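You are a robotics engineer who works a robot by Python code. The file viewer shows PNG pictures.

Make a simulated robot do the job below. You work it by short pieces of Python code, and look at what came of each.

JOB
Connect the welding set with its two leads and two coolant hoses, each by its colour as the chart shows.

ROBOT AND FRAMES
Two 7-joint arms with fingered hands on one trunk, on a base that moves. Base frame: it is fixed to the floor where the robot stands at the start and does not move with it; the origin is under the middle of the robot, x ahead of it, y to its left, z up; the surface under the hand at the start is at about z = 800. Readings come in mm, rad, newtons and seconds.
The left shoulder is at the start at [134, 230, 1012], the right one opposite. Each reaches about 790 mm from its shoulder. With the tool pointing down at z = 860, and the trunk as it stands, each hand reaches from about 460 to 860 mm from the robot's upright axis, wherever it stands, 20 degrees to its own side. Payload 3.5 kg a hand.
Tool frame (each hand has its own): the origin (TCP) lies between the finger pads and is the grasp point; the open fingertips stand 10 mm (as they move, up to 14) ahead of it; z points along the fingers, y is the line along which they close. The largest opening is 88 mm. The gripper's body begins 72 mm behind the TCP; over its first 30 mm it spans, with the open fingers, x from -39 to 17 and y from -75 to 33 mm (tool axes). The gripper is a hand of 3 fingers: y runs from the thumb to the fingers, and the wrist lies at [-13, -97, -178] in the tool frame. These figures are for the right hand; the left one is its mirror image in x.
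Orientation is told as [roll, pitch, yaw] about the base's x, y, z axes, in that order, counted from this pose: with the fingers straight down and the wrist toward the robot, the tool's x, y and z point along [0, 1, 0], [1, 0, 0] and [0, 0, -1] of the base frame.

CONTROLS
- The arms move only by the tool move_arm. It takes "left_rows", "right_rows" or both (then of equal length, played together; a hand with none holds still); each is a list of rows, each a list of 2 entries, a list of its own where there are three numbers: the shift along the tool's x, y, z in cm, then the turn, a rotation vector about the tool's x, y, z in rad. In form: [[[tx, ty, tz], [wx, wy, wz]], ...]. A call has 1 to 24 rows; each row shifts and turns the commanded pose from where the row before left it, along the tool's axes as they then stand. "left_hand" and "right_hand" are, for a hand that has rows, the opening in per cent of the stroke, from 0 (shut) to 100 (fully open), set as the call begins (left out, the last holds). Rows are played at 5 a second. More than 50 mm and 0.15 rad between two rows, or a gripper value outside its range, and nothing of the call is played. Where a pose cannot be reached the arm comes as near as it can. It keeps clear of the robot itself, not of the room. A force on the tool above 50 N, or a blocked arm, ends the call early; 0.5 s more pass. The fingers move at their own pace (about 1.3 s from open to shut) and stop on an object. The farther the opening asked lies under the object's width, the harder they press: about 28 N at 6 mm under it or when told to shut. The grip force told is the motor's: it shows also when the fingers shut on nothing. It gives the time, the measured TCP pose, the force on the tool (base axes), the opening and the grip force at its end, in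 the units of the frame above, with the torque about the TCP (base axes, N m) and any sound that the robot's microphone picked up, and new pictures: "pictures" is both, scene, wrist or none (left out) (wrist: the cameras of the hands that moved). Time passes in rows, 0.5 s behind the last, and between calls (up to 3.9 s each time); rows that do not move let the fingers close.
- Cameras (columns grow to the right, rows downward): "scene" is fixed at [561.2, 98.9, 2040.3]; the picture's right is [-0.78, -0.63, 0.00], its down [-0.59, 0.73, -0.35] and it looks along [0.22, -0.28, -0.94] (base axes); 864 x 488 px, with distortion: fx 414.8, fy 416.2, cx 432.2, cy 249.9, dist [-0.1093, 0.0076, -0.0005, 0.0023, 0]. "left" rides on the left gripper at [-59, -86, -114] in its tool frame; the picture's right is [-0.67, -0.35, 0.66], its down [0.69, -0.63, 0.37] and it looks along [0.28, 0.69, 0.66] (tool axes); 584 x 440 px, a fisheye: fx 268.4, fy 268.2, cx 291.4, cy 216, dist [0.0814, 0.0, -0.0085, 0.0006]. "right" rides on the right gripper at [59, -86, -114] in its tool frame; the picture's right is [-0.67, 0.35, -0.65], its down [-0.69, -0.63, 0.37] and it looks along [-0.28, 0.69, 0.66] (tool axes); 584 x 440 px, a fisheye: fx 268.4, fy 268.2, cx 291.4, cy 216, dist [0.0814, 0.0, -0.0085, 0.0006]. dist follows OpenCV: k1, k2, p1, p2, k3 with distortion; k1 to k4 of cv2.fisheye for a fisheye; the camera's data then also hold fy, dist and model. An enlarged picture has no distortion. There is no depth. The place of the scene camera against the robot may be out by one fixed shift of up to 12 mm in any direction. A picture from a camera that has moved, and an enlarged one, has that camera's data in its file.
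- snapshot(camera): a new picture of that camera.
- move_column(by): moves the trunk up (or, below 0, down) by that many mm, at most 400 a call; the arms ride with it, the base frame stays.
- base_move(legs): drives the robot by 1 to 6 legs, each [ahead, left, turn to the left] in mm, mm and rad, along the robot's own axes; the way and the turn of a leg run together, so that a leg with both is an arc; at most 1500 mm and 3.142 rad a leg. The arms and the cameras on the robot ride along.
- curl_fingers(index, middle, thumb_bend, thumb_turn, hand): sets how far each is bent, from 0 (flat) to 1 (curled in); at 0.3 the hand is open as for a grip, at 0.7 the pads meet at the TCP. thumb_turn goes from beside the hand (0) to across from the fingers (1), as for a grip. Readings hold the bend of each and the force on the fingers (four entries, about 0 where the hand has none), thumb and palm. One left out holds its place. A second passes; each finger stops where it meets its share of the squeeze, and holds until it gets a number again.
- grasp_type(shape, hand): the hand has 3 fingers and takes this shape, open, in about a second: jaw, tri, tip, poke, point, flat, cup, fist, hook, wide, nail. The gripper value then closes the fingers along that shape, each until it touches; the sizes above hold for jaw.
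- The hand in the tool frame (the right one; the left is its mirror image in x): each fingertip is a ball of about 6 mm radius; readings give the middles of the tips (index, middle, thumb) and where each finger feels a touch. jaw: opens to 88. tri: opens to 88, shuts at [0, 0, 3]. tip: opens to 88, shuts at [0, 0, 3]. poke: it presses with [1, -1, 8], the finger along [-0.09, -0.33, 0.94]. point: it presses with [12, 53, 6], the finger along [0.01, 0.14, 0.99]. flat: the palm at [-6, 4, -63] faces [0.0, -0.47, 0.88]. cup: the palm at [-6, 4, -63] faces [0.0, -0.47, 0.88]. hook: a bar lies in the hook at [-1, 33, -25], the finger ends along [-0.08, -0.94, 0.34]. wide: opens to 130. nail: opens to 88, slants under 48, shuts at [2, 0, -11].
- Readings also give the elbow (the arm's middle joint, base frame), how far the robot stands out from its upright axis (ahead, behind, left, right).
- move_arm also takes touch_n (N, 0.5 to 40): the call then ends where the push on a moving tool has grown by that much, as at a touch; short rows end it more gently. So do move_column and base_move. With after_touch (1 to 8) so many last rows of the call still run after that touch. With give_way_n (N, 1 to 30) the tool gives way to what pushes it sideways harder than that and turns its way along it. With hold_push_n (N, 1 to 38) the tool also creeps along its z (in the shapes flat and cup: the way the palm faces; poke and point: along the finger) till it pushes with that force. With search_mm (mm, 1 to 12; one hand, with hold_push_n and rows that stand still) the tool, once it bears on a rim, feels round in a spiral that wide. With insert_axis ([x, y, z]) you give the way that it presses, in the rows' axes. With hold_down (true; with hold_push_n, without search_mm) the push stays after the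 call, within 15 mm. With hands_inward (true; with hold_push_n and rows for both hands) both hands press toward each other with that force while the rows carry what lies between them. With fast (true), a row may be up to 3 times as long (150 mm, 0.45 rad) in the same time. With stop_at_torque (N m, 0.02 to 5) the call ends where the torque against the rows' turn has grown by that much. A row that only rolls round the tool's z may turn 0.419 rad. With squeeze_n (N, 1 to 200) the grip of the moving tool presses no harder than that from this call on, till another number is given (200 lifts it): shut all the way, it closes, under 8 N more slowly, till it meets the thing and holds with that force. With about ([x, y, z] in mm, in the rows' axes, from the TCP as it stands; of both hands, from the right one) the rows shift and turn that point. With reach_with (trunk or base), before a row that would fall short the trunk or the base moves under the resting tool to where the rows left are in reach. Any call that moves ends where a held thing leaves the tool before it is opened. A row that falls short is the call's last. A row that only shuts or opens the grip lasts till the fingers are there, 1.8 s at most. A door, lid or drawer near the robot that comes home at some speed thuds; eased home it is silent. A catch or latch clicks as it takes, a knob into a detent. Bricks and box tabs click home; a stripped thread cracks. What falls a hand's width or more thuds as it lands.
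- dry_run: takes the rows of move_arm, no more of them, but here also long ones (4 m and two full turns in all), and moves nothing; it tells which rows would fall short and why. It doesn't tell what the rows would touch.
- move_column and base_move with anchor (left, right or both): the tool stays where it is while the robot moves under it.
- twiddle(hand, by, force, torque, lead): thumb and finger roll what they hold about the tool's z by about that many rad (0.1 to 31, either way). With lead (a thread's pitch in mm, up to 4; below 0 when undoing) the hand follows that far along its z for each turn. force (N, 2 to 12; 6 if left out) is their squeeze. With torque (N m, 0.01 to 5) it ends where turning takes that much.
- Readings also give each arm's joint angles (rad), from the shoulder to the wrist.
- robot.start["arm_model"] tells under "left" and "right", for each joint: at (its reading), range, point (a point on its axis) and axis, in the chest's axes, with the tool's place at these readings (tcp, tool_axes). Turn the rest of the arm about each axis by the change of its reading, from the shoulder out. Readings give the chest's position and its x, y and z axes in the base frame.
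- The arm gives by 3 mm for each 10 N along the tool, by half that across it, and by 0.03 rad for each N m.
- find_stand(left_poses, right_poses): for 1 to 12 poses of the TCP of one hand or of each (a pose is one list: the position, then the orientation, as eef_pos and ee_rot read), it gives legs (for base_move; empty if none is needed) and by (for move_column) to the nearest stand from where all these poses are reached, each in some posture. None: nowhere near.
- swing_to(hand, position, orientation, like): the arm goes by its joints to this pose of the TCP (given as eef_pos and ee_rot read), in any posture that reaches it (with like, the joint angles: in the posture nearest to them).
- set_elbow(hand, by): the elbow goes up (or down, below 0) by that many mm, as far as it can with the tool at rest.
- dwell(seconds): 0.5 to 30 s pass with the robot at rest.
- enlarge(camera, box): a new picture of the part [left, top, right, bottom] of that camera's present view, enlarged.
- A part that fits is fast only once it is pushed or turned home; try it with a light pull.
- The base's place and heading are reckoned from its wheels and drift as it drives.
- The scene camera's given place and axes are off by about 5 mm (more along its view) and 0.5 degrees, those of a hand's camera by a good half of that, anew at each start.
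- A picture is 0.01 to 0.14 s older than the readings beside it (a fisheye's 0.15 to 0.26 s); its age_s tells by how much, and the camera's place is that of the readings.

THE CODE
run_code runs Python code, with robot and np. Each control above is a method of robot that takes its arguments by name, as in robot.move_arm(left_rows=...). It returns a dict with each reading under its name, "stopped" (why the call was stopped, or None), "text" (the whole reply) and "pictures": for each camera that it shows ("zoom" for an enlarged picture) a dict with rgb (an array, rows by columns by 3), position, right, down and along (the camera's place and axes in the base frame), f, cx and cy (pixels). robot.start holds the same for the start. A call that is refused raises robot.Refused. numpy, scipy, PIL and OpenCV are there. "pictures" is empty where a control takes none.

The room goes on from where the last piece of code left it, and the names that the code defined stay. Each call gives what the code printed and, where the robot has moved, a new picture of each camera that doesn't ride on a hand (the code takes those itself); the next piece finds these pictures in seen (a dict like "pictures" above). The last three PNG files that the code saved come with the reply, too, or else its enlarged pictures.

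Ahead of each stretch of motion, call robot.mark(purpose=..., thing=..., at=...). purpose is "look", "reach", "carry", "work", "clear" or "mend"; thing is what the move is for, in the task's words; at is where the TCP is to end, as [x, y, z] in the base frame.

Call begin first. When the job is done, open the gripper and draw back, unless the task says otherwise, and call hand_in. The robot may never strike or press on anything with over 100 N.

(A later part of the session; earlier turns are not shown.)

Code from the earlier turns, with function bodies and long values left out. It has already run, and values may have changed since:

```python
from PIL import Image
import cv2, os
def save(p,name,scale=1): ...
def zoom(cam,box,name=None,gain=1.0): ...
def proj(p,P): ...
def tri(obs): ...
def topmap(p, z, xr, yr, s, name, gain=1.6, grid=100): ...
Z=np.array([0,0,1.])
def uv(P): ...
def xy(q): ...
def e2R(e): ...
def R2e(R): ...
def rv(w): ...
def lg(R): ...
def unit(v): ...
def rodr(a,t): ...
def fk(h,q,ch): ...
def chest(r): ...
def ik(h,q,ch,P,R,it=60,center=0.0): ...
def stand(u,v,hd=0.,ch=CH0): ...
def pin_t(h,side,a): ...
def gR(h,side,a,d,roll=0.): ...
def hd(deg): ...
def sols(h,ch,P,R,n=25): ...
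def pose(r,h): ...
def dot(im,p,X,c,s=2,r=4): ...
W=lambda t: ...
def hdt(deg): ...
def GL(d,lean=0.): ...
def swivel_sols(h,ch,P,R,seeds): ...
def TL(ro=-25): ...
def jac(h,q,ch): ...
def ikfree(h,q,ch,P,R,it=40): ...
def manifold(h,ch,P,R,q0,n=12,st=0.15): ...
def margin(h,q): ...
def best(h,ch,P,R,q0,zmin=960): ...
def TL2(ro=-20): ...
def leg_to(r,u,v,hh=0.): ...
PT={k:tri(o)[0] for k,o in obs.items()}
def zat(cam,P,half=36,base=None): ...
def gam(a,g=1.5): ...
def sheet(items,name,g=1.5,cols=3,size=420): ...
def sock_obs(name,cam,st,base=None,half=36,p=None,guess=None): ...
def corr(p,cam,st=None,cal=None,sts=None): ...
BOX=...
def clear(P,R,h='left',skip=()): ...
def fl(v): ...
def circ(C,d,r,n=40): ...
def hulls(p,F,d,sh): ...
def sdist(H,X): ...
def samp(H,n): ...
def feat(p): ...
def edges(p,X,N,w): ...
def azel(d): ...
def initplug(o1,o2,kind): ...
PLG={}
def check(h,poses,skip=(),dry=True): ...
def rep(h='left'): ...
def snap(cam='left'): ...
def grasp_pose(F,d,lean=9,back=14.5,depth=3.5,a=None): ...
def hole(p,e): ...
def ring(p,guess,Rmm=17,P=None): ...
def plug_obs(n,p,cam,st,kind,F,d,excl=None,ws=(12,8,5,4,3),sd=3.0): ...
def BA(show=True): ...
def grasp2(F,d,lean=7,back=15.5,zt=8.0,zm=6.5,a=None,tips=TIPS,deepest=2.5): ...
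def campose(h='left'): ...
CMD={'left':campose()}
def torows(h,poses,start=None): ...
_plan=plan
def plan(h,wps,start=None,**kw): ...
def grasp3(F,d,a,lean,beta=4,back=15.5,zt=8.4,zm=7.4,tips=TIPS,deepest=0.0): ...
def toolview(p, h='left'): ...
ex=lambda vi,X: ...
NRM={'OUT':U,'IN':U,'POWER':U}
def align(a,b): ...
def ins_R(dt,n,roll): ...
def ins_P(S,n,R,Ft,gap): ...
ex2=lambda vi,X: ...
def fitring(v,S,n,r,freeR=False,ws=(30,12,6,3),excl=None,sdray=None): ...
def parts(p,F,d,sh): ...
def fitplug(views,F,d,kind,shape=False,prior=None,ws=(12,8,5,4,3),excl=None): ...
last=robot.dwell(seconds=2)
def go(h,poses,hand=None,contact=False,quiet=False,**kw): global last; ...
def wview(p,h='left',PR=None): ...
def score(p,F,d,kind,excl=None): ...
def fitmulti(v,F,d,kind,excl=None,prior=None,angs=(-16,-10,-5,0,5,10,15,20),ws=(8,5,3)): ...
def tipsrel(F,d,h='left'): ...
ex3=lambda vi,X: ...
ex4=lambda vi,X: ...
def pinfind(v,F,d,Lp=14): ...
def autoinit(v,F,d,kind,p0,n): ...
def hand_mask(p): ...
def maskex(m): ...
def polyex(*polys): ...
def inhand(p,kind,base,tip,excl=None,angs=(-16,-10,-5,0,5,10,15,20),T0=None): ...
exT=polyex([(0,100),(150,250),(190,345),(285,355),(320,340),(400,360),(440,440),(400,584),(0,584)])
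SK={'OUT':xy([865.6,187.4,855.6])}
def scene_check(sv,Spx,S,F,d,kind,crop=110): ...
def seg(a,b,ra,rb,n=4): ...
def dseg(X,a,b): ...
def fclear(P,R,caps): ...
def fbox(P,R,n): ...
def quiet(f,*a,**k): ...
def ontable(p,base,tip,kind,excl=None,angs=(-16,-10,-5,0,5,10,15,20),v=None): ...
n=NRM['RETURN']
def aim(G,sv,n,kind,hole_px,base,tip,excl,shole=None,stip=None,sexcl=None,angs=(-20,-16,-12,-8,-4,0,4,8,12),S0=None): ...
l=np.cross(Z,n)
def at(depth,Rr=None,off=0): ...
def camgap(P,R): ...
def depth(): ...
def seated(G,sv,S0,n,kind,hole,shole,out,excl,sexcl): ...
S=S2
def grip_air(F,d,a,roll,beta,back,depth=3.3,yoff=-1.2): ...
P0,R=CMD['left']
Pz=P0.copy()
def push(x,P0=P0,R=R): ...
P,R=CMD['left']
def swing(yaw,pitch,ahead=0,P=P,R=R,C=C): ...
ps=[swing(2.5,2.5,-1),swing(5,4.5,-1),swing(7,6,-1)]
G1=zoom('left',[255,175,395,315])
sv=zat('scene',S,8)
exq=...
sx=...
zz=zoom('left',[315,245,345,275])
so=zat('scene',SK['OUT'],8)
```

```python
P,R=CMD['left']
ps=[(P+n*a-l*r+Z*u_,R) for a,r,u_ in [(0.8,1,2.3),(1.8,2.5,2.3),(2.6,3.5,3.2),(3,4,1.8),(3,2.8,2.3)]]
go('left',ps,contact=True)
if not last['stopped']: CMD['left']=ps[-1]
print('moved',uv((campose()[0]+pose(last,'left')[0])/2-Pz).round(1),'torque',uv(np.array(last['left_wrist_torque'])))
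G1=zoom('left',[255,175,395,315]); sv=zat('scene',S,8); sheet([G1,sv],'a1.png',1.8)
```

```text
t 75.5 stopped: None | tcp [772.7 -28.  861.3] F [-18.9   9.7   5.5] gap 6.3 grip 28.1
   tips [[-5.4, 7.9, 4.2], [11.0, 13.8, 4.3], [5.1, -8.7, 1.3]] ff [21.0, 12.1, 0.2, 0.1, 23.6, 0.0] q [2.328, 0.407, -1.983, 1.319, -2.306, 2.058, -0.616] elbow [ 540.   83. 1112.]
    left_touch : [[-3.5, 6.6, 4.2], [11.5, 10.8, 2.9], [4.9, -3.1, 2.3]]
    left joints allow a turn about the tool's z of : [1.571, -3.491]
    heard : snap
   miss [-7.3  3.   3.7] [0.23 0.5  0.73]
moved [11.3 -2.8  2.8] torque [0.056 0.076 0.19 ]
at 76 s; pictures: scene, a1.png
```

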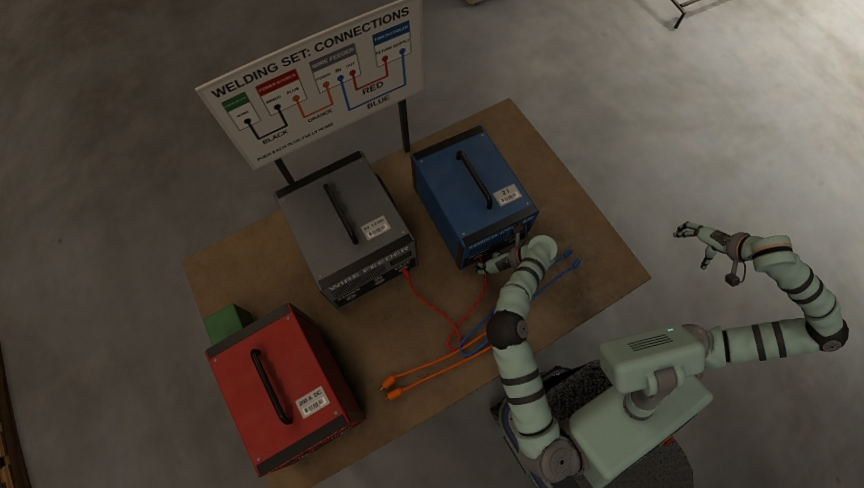

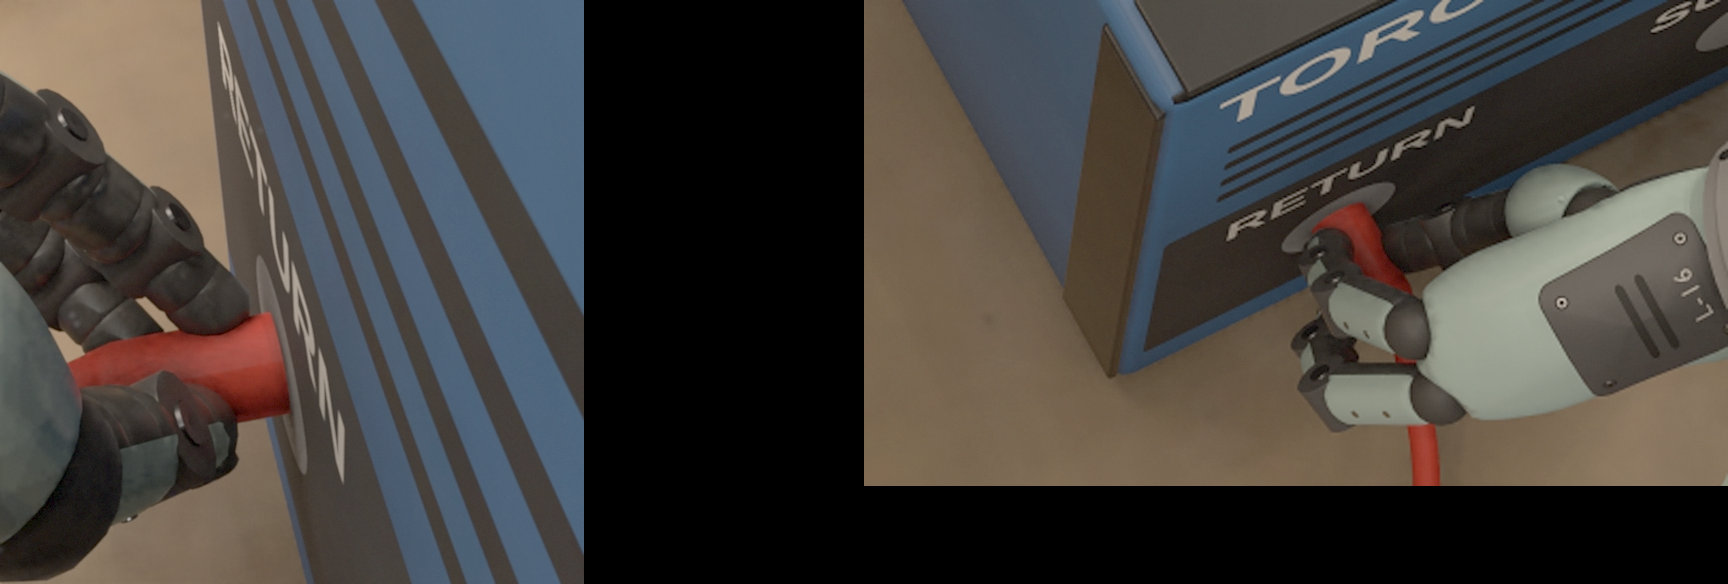

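```python
P,R=CMD['left']
ps=[(P-n*5+l*2.5+Z*1.5,R),(P-n*9+l*4.5+Z*2.5,R),(P-n*11.5+l*4.8+Z*2.7,R)]
go('left',ps,hand=0,squeeze_n=16,contact=True); CMD['left']=ps[-1]
G1=zoom('left',[255,175,395,315]); sheet([G1],'a1.png',1.8)
zt=zoom('scene',[340,235,600,420]); topmap(corr(zt,'scene'),805,(420,960),(-600,260),1.25,'a2.png')
```

```text
t 76.6 stopped: None | tcp [770.8 -25.  861.1] F [ 1.7 -1.5  0.5] gap 6.6 grip 12.0
   tips [[-3.7, 6.6, 2.8], [8.7, 12.7, 3.6], [3.5, -10.7, 1.5]] ff [7.9, 4.0, 0.0, 0.0, 11.6, 0.0] q [2.344, 0.44, -1.977, 1.389, -2.313, 2.056, -0.585] elbow [ 539.   91. 1118.]
    left_touch : [[-3.2, 4.4, 5.1], [8.6, 9.3, 2.7], [3.6, -6.7, 3.4]]
    left joints allow a turn about the tool's z of : [1.571, -3.491]
   miss [2.2 1.  1. ] [0.07 0.3  0.1 ]
at 77 s; pictures: scene, a1.png, a2.png
```

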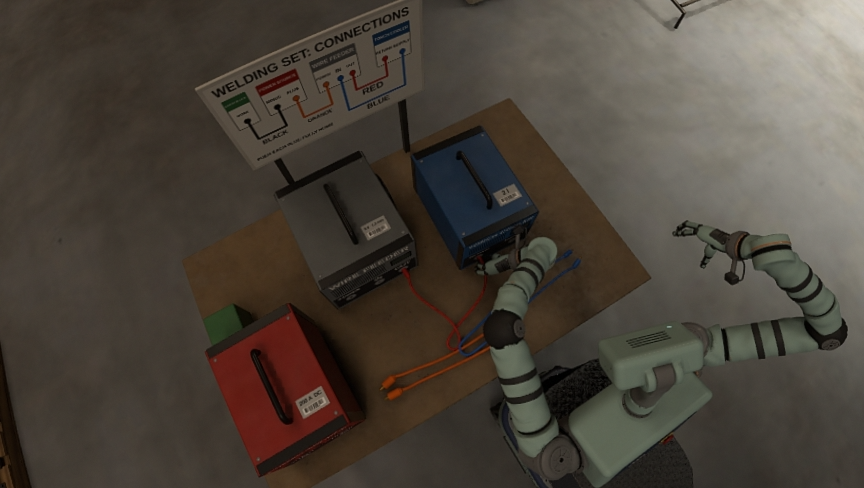

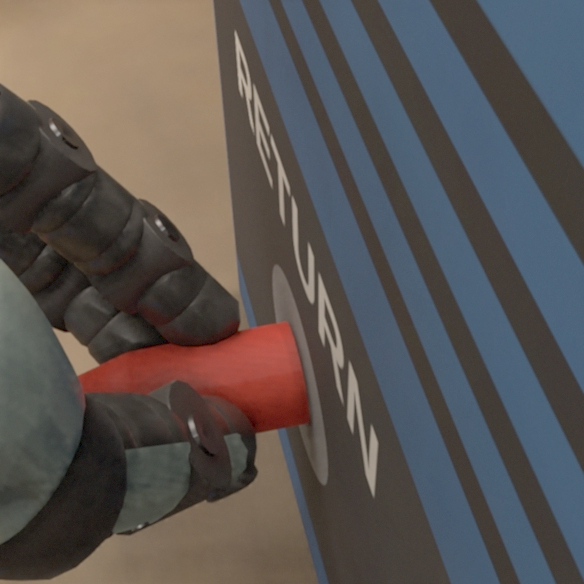

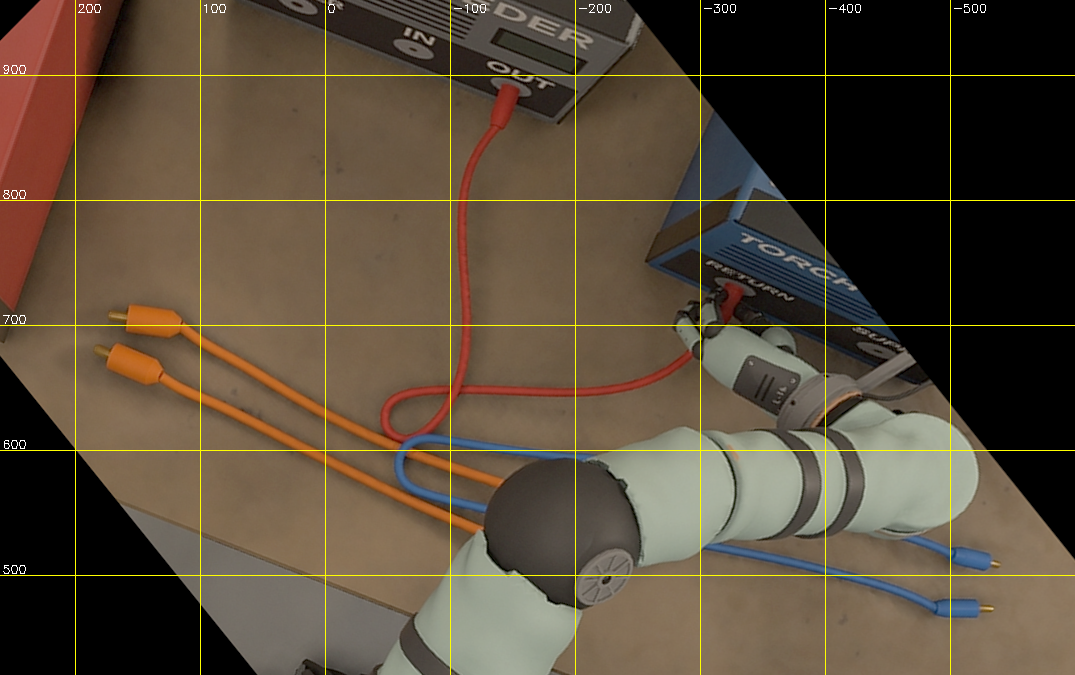

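```python
P,R=CMD['left']
go('left',[(P-n*2.3-l*0.5,R)],contact=True)
SB2=zat('scene',xy([650,-300,808]),14); PR2=zat('right',xy([650,-300,808]),28); sheet([PR2,SB2],'a1.png',1.6)
```

```text
t 77.3 stopped: None | tcp [768.5 -26.2 860.4] F [ 5.  -0.6 -0.2] gap 6.8 grip 15.4
   tips [[-6.9, 5.7, 4.4], [8.7, 12.7, 3.6], [3.0, -10.2, 2.5]] ff [7.3, 5.3, 0.1, 0.1, 13.4, 0.1] q [2.344, 0.442, -1.977, 1.4, -2.314, 2.058, -0.578] elbow [ 540.   93. 1122.]
    left_touch : [[-4.6, 3.8, 5.1], [9.4, 9.1, 2.6], [3.0, -7.3, 2.8]]
    left joints allow a turn about the tool's z of : [1.571, -3.491]
   miss [ 2.9 -0.2  0.3] [0.07 0.3  0.1 ]
at 77 s; pictures: scene, a1.png
```

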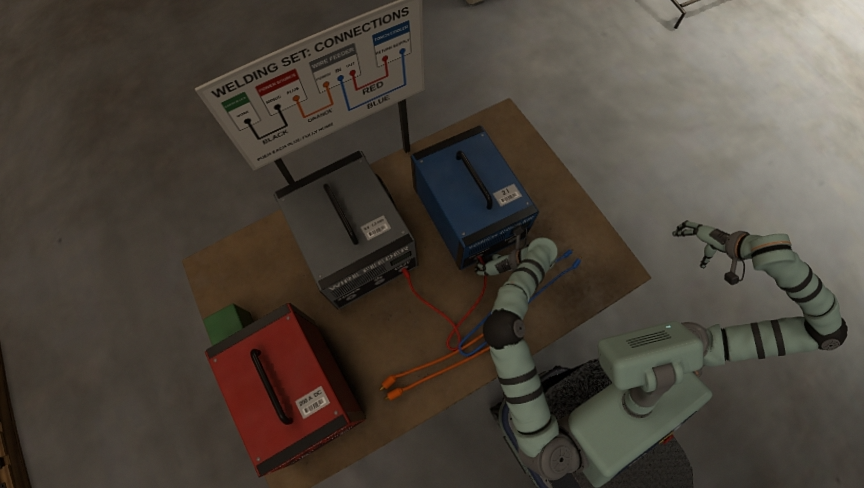

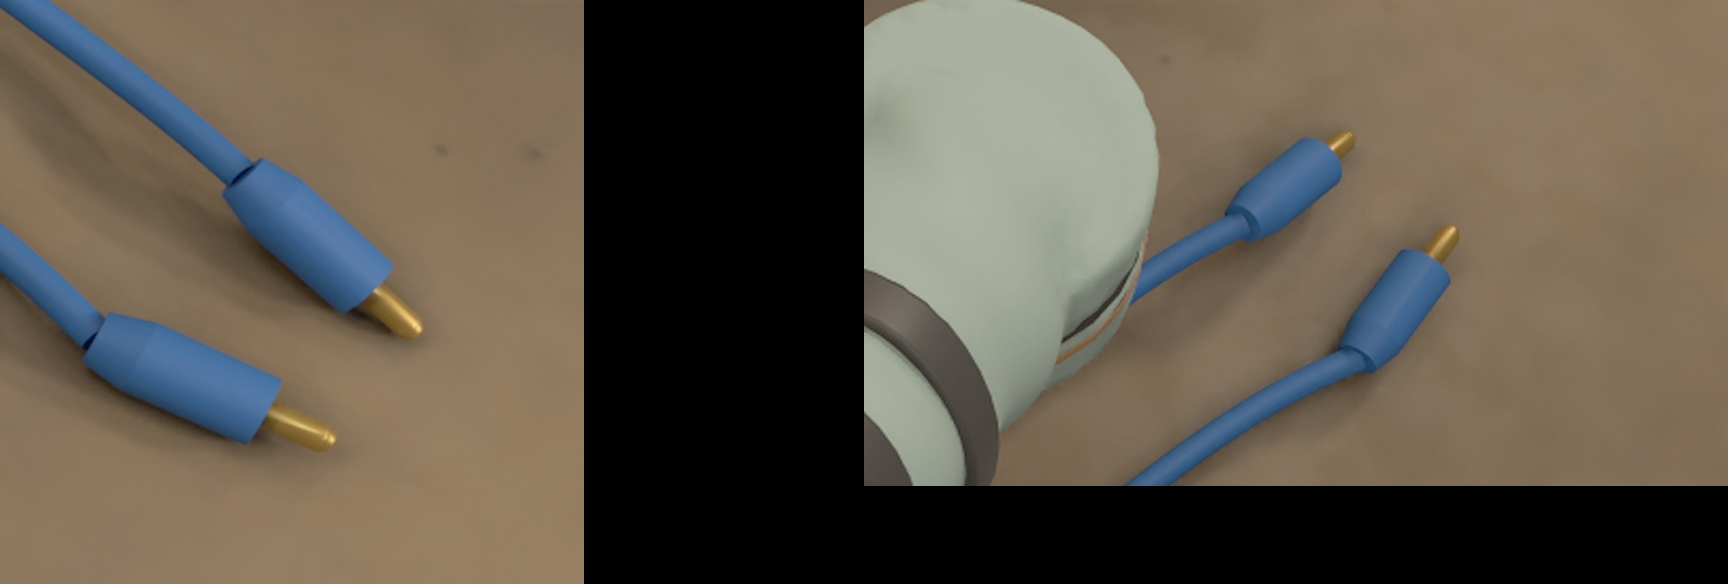

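```python
def two(p1,a1,p2,a2,kind,excl=None):
    # each view is fitted for the in-picture pose; the rays are then crossed
    F,d=initplug((p1,*a1),(p2,*a2),kind); fit=[]
    for it in range(2):
        fit=[fitplug([p],F,d,kind,ws=(10,6,4,3),excl=excl,prior=lambda F_,d_,p=p:np.array([(F_-F)@unit(F-p['position'])/0.1,(d_-d)@unit(F-p['position'])/0.005])) for p in (p1,p2)]
        F,er=tri([(p,proj(p,f[0])[0]) for p,f in zip((p1,p2),fit)]); nn=[np.cross(f[1],unit(f[0]-p['position'])) for p,f in zip((p1,p2),fit)]; dn=unit(np.cross(*nn)); d=dn*np.sign(dn@d)
    print(uv(F).round(1),azel(d),er); return F,d,[f[3][0] for f in fit]
vR=corr(PR2,'right'); vS=corr(SB2,'scene')
F,d,i1=two(vR,((418,333),(243,178)),vS,((486,136),(379,223)),'hose'); PLG['BU']=(F,d)
F,d,i2=two(vR,((333,440),(96,336)),vS,((589,229),(496,358)),'hose'); PLG['BL']=(F,d)
sheet(i1+i2,'a1.png',1.6,cols=2)
```

```text
[ 666.5 -305.1  806.5] (-80.5, -14.2) [0.4, 0.4]
[ 628.9 -311.3  806.8] (-69.4, 0.8) [0.4, 0.4]
at 77 s; pictures: a1.png
```

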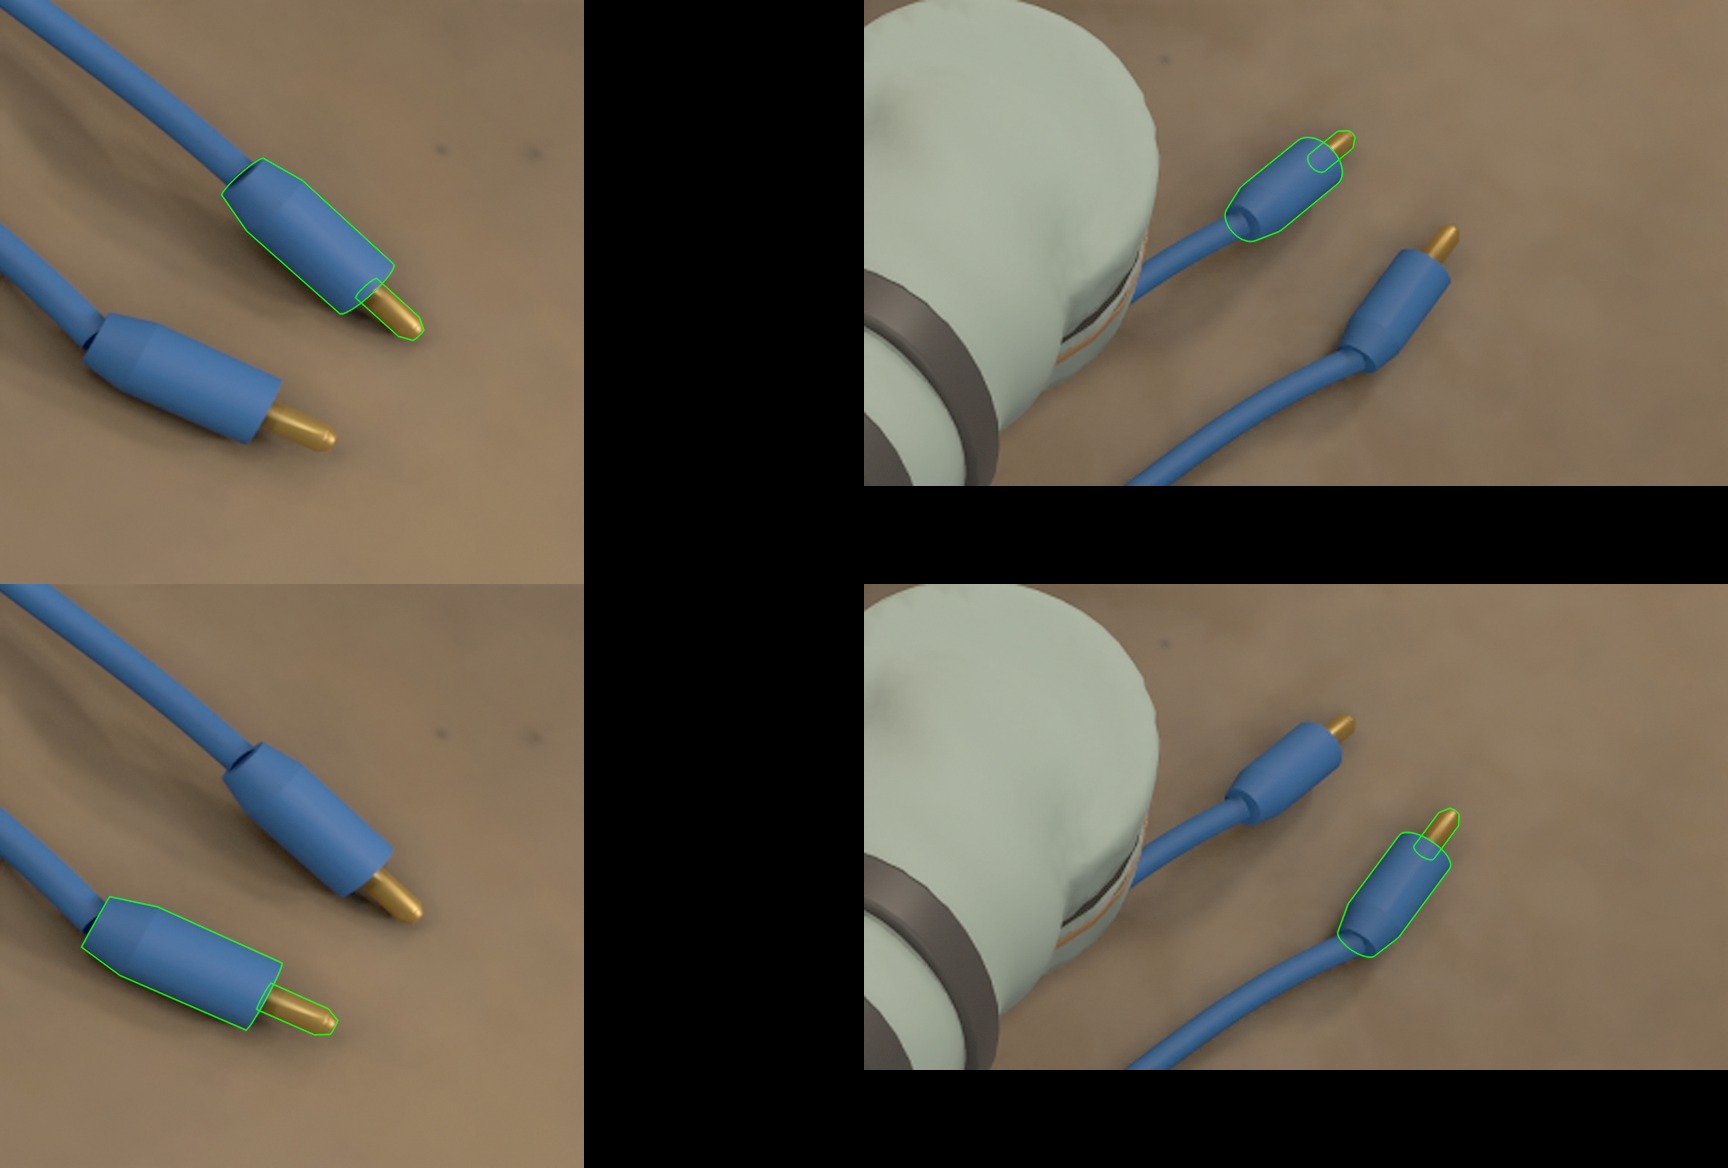

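```python
F,d=PLG['BU']; F=F+Z*0.8
Pg,Rg=grasp3(F,d,35,3,beta=2,back=16.5,zt=8.3,zm=7.3,deepest=2.6)
P,R=CMD['left']; w=lg(Rg@R.T); st=(P+n*2,R); Pv=Pg+Z*26
ps=[st,st]+plan('left',[(P-n*10+Z*20,R),(xy([720,-60,895]),rv(w*0.15)@R),(xy([668,-270,885]),rv(w*0.92)@R),(Pv,Rg)],start=st,vmax=32,wmax=0.145,blend=30)
c,t=check('left',ps,skip=('table',)); print([clear(*p,skip=('table',))[0] for p in ps])
if t.startswith('every'):
    robot.mark(purpose='clear',thing='red coolant hose plug in RETURN',at=fl(ps[4][0]))
    robot.mark(purpose='reach',thing='blue coolant hose plug',at=fl(Pg))
    go('left',ps,hand=30)
    G1=zoom('left',[245,205,385,345]); sheet([G1],'a1.png',1.6)
```

```text
depth 2.6 tip z [13.   8.1 10.4] rel [[-10.1, 17.1, 3.4], [-21.1, 18.2, -4.5], [-15.1, -18.9, -0.6]]
16 rows; least clearance (4.5, 'cooler', 2, 0) | every row is in reach
[4.5, 4.5, 13.8, 32.5, 48.4, 53.4, 57.3, 61.4, 65.8, 70.4, 74.1, 76.4, 76.7, 81.7, 87.7, 91.5]
t 81.6 stopped: None | tcp [ 664.3 -288.4  839.7] F [ 0.9 -0.2 -0.3] gap 27.0 grip 0.0
   tips [[-6.0, 19.4, 2.5], [8.7, 19.0, 3.9], [0.1, -19.8, 2.0]] ff [0.1, 0.1, 0.1, 0.1, 0.1, 0.0] q [2.33, 0.271, -1.723, 1.548, -2.379, 1.292, -1.264] elbow [ 530.   42. 1107.]
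    left joints allow a turn about the tool's z of : [2.443, -0.175]
   miss [1.1 1.4 0. ] [ 0.12 -0.04  0.18]
at 82 s; pictures: scene, a1.png
```

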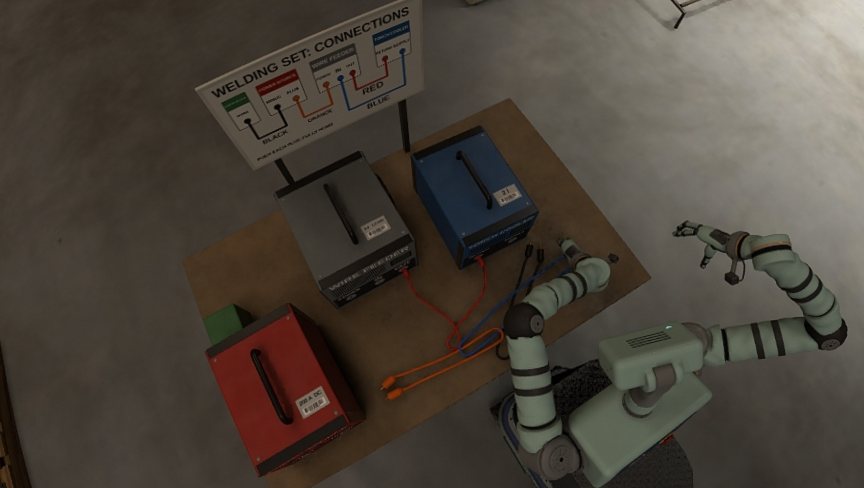

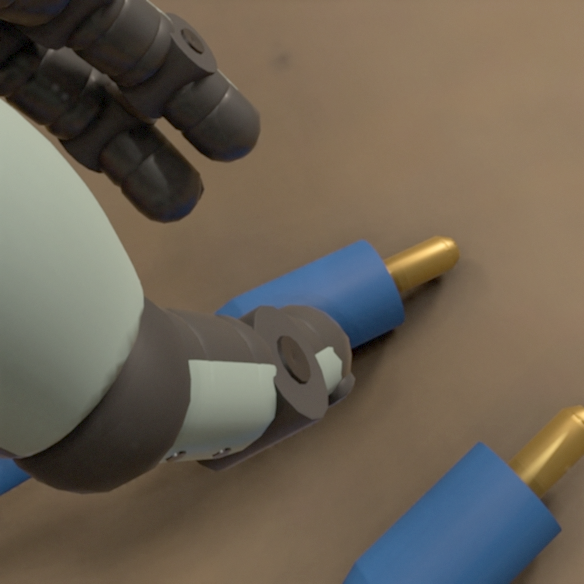

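```python
Fo,do=PLG['BU']
F,d,im=ontable(G1,(390,278),(457,247),'hose',polyex([(0,100),(145,300),(235,318),(265,303),(330,308),(360,370),(250,584),(0,584)]),angs=(-18,-14,-10,-6)); print(azel(do))
d=unit(d+do*2)
Pg,Rg=grasp3(F,d,35,3,beta=2,back=16.5,zt=8.3,zm=7.3,deepest=2.2)
ps=plan('left',[(Pg+Z*10,Rg),(Pg,Rg)],vmax=7,blend=5); c,t=check('left',ps,skip=('table',))
if np.linalg.norm(F-Fo)<5:
    go('left',ps,touch_n=2.5,contact=True); print(tipsrel(F,d))
    if np.linalg.norm(CMD['left'][0]-Pg)<3:
        P,R=CMD['left']; go('left',[(P+Z*0.3,R)]*3,hand=0,squeeze_n=7,contact=True)
    G1=zoom('left',[240,200,360,320]); sheet([im,G1],'a1.png',1.6)
```

```text
scores [(-18, 125, 0.01), (-14, 128, 0.01), (-10, 128, 0.07), (-6, 112, 0.08)]
by size [ 665.2 -304.2  809.7] (-80.2, -14.3)
on table [ 666.5 -304.1  807.4]
(-80.5, -14.2)
depth 2.2 tip z [12.8  7.9 10.1] rel [[-10.1, 17.1, 3.0], [-21.1, 18.2, -4.9], [-15.1, -18.8, -1.0]]
5 rows; least clearance (90.4, 'cooler', 5, 0) | every row is in reach
t 83.2 stopped: None | tcp [ 664.6 -287.9  814. ] F [ 0.7  0.4 -0.4] gap 27.0 grip 0.1
   tips [[-6.0, 19.4, 2.5], [8.7, 19.0, 3.9], [0.1, -19.8, 2.0]] ff [0.0, 0.0, 0.0, 0.0, 0.0, 0.1] q [2.274, 0.246, -1.738, 1.545, -2.445, 1.293, -1.227] elbow [ 536.   40. 1086.]
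    left joints allow a turn about the tool's z of : [2.618, -0.175]
   miss [ 0.8  0.8 -0. ] [ 0.09 -0.04  0.08]
[[-9.5, 18.9, 4.8], [-20.7, 19.5, -4.8], [-16.1, -19.8, -0.7]]
t 84.9 stopped: None | tcp [ 664.5 -287.9  814.1] F [ 0.   0.4 -0.3] gap 10.1 grip 7.4
   tips [[-5.4, 10.3, 3.3], [9.4, 7.9, 3.7], [0.0, -13.2, 1.8]] ff [4.6, 2.3, 0.0, 0.0, 7.1, 0.0] q [2.274, 0.246, -1.738, 1.545, -2.445, 1.293, -1.227] elbow [ 536.   40. 1086.]
    left_mean force : [0.1, -0.28, 0.11]
    left_touch : [[-5.0, 5.6, 3.9], [8.0, 4.5, 0.8], [0.2, -9.4, 2.2]]
    right_mean force : [0.05, -0.04, 0.21]
    left joints allow a turn about the tool's z of : [2.618, -0.175]
   miss [ 0.7  0.9 -0.2] [ 0.09 -0.04  0.19]
at 85 s; pictures: scene, a1.png
```

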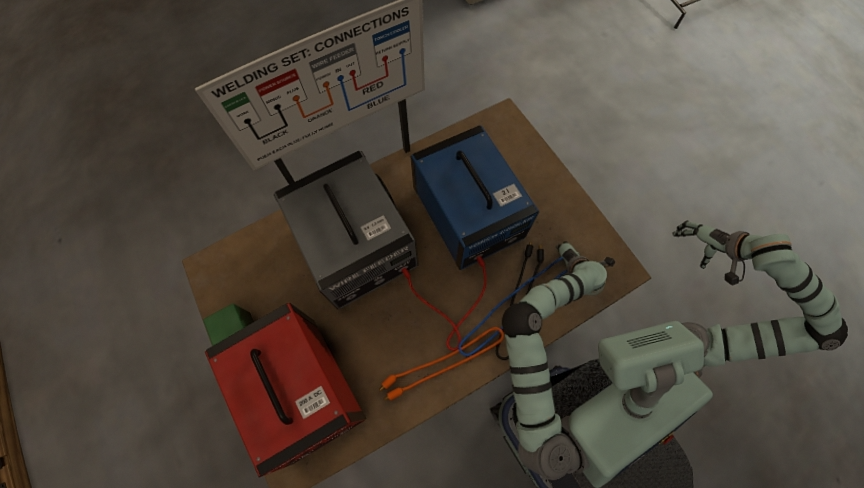

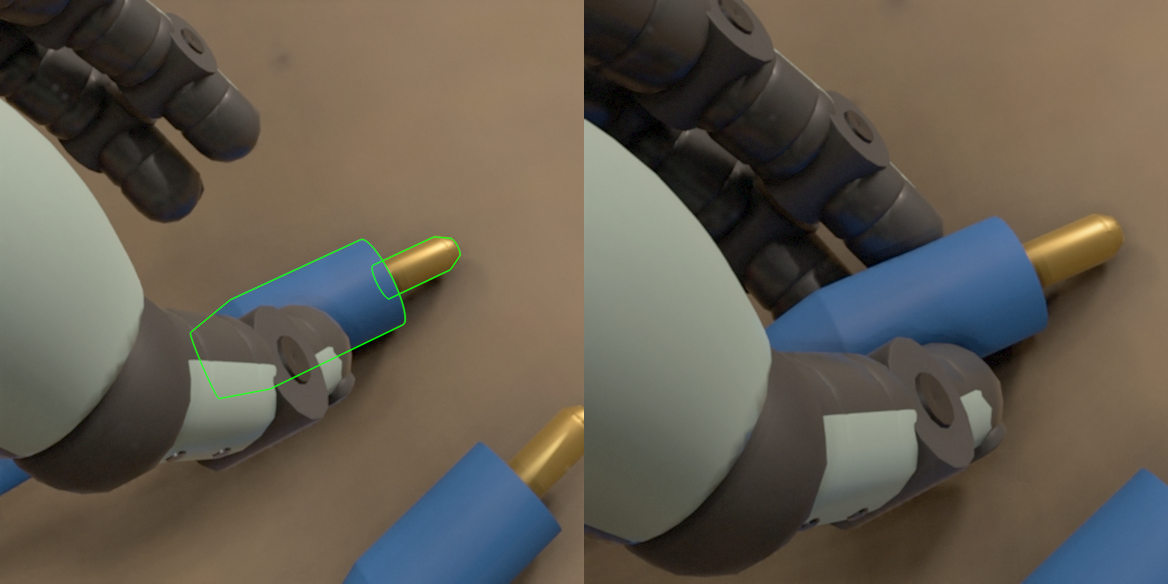

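```python
import inspect
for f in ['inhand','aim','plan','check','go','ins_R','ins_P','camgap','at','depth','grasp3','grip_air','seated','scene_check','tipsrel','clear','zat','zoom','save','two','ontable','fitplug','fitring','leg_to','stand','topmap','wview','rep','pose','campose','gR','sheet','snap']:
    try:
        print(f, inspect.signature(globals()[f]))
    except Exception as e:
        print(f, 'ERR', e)
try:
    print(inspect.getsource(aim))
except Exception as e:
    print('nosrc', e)
print(SK, NRM, PT if 'PT' in globals() else None)
print(BOX)
save(G1,'g1.png') if False else None
```

```text
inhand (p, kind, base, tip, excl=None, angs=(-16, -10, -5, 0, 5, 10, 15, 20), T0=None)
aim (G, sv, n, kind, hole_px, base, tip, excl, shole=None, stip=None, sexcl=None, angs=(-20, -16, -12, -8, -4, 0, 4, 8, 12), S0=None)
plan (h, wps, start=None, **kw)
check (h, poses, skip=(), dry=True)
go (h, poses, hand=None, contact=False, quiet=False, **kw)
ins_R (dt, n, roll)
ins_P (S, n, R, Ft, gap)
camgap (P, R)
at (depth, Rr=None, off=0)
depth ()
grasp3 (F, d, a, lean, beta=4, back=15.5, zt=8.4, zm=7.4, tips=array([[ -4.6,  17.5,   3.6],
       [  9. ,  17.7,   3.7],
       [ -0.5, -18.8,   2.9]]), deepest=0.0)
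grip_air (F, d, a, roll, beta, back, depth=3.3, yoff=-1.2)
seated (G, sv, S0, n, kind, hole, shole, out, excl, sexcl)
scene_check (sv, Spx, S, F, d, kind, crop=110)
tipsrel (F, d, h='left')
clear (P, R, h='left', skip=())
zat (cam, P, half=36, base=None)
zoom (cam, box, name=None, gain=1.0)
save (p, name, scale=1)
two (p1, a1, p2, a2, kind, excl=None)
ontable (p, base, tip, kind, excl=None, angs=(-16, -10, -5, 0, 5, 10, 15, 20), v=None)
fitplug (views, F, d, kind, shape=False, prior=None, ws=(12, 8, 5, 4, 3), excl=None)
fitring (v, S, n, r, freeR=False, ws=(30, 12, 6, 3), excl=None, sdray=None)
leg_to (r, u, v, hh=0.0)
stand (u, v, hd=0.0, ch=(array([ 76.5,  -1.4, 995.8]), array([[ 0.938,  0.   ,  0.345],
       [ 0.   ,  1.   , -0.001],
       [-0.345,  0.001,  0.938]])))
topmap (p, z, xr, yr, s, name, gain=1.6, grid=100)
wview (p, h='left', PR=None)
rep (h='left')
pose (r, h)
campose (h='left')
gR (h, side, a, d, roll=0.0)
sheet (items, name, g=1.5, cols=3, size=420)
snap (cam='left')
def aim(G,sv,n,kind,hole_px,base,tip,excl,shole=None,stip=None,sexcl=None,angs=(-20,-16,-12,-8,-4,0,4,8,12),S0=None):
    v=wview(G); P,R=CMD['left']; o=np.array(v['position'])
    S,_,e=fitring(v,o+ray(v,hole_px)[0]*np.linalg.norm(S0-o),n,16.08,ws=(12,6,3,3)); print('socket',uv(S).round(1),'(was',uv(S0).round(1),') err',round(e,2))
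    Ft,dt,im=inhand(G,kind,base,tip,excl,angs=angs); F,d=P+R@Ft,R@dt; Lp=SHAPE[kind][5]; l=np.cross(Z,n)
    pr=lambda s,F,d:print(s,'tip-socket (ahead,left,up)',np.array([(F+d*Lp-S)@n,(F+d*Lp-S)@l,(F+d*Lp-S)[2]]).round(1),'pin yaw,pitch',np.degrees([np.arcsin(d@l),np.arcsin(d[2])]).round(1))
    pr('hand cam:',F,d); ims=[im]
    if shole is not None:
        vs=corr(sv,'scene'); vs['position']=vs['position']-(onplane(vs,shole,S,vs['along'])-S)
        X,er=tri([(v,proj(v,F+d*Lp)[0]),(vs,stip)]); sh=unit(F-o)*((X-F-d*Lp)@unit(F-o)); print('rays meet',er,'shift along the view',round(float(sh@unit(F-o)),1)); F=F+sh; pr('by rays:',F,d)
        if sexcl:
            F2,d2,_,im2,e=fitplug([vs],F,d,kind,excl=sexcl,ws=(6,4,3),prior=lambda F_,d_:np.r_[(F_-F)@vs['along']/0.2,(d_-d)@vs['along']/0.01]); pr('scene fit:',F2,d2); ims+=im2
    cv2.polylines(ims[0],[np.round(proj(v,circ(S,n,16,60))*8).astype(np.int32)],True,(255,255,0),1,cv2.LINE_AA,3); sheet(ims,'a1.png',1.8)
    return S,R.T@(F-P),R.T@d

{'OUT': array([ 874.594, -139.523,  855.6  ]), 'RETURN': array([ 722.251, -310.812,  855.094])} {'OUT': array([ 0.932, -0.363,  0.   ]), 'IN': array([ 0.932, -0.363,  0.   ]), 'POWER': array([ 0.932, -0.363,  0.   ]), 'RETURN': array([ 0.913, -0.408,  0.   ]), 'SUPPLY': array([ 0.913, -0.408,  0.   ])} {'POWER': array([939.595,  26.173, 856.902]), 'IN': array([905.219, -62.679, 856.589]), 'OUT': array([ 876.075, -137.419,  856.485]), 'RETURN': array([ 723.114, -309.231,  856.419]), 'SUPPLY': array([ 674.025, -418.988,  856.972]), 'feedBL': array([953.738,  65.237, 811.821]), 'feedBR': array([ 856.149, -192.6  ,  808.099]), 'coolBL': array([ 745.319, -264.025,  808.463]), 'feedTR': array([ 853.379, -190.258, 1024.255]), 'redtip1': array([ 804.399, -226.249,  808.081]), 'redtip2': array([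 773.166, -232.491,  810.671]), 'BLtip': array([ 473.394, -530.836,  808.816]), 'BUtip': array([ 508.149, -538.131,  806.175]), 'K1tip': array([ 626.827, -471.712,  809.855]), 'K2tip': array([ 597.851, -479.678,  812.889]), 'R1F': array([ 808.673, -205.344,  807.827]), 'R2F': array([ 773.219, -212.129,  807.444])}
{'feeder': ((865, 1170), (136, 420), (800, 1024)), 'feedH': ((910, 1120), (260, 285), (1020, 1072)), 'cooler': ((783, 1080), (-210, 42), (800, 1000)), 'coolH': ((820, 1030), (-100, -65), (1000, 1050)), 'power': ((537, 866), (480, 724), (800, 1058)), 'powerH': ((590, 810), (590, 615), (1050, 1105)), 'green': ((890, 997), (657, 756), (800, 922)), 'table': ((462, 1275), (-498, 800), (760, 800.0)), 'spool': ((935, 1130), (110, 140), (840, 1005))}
at 85 s; pictures: none, as the robot has not moved
```

```python
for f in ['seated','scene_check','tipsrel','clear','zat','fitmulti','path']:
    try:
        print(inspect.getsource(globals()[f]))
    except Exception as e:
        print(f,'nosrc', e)
Ft,dt,im=inhand(G1,'hose',(444,265),(538,226),exT,angs=(-20,-16,-12,-8,-4,0))
sheet([im],'a1.png',1.8)
print(Ft,dt)
```

```text
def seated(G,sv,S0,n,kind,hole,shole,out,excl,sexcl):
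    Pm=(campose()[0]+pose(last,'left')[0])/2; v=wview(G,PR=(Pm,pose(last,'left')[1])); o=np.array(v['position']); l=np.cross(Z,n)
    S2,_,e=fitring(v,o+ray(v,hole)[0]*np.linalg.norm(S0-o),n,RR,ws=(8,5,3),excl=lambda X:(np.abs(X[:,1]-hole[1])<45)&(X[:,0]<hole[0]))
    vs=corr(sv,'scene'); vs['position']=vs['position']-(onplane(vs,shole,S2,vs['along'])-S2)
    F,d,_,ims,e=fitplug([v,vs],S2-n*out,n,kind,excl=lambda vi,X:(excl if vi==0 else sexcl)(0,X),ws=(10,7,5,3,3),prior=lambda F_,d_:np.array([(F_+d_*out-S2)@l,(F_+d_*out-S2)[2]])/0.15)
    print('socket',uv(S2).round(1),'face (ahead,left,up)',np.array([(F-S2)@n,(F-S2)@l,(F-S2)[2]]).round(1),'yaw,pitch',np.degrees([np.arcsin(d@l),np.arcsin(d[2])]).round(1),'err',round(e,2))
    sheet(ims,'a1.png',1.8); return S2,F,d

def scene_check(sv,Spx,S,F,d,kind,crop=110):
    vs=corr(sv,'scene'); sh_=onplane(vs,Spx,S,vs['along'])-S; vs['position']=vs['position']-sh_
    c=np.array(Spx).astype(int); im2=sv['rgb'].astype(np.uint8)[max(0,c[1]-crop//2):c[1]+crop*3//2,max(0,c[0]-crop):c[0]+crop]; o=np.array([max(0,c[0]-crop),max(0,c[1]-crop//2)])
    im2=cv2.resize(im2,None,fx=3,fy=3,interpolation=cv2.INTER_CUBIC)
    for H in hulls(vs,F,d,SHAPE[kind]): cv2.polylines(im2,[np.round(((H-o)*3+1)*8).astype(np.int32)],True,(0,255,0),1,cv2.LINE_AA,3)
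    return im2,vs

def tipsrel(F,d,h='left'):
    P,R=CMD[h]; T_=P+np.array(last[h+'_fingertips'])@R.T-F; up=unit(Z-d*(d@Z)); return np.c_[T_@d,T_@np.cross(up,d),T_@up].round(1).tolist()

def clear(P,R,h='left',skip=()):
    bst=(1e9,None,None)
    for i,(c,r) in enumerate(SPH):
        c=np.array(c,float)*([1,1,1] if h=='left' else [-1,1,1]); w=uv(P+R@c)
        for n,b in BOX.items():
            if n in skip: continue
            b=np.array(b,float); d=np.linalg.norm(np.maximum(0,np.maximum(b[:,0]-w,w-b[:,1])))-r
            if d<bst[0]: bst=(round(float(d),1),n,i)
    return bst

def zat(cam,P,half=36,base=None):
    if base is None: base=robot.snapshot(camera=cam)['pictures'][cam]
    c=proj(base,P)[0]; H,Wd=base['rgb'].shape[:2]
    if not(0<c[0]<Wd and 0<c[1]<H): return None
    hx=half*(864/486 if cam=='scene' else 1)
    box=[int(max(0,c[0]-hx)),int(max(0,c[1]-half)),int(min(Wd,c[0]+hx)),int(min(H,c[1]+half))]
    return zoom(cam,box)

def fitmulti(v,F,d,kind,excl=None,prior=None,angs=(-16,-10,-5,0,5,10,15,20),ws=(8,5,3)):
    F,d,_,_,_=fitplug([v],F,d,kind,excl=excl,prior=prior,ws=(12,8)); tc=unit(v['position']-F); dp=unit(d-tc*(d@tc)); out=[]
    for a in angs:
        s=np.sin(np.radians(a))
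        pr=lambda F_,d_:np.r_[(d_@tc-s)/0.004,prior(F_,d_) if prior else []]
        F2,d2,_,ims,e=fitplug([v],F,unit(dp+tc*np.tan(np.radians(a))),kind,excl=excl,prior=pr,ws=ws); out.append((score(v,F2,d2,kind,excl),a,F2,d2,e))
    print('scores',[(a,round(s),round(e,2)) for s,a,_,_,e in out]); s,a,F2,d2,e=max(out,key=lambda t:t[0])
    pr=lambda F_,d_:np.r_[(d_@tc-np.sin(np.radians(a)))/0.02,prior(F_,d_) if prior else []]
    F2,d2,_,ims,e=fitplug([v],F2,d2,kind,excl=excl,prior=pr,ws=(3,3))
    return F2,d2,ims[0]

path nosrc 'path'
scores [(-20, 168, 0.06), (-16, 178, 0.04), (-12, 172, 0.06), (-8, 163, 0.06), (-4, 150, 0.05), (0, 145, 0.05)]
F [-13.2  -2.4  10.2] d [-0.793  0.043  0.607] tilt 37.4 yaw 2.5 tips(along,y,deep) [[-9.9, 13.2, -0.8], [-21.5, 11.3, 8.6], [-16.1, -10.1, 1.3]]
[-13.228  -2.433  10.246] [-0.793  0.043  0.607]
at 85 s; pictures: a1.png
```

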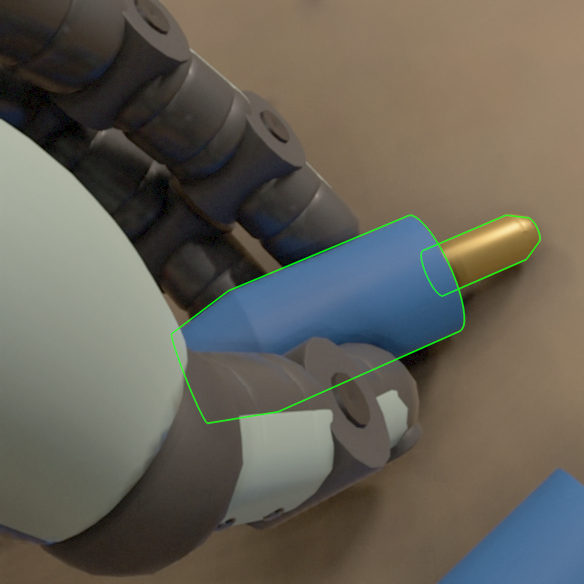

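```python
def tmap(p,z,ur,vr,s,name,gain=1.6,grid=100):
    us=np.arange(ur[1],ur[0],-1/s); vs=np.arange(vr[1],vr[0],-1/s)
    Vv,Uu=np.meshgrid(vs,us); W=xy(np.c_[Uu.ravel(),Vv.ravel(),np.full(Uu.size,z)]); q=proj(p,W).astype(np.float32)
    im=cv2.remap(p['rgb'].astype(np.uint8),q[:,0].reshape(Uu.shape),q[:,1].reshape(Uu.shape),cv2.INTER_CUBIC)
    im=np.ascontiguousarray((255*(im/255.)**(1/gain)).astype(np.uint8))
    if grid:
        for x in range(int(np.ceil(ur[0]/grid)*grid),int(ur[1]),grid):
            r=int((ur[1]-x)*s); cv2.line(im,(0,r),(im.shape[1],r),(255,255,0),1); cv2.putText(im,str(x),(2,r-2),0,0.4,(255,255,255),1)
        for y in range(int(np.ceil(vr[0]/grid)*grid),int(vr[1]),grid):
            c=int((vr[1]-y)*s); cv2.line(im,(c,0),(c,im.shape[0]),(255,255,0),1); cv2.putText(im,str(y),(c+2,12),0,0.4,(255,255,255),1)
    if name: Image.fromarray(im).save(name)
    return im
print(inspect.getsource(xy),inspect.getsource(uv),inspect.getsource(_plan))
sc=snap('scene'); save(sc,'s.png',1.5)
z1=zoom('scene',[300,150,700,376]); 
tmap(corr(z1,'scene'),805,(430,1020),(-480,820),0.9,'t.png');
rep()
```

```text
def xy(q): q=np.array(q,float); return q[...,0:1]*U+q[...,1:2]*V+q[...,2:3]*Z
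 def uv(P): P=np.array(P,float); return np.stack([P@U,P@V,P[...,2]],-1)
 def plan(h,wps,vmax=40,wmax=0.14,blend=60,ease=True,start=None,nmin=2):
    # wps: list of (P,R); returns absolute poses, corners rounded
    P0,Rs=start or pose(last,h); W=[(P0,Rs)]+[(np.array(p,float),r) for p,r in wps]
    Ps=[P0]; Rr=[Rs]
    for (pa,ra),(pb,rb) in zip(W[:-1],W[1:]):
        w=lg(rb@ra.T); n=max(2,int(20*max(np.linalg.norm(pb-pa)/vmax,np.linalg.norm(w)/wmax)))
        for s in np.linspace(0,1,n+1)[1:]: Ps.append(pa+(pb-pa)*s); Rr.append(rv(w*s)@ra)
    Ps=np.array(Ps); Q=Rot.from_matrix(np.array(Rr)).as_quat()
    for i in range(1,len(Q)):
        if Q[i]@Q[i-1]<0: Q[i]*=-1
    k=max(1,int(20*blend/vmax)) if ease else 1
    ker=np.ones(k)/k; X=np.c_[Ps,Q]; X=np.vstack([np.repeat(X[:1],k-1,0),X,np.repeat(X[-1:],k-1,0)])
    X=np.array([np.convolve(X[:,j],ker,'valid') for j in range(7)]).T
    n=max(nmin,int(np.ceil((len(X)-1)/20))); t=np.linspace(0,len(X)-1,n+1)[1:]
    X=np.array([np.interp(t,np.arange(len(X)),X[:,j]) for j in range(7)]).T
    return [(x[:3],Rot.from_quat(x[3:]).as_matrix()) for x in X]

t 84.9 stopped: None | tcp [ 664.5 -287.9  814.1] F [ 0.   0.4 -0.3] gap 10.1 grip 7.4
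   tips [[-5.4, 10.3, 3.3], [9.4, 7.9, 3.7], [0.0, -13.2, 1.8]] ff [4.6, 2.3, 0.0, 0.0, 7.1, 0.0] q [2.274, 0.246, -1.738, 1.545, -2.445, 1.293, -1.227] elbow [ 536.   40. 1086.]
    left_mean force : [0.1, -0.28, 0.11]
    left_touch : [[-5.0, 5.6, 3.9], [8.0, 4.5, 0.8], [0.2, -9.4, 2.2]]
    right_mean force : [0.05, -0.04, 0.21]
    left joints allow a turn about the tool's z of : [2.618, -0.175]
at 85 s; pictures: s.png, t.png
```

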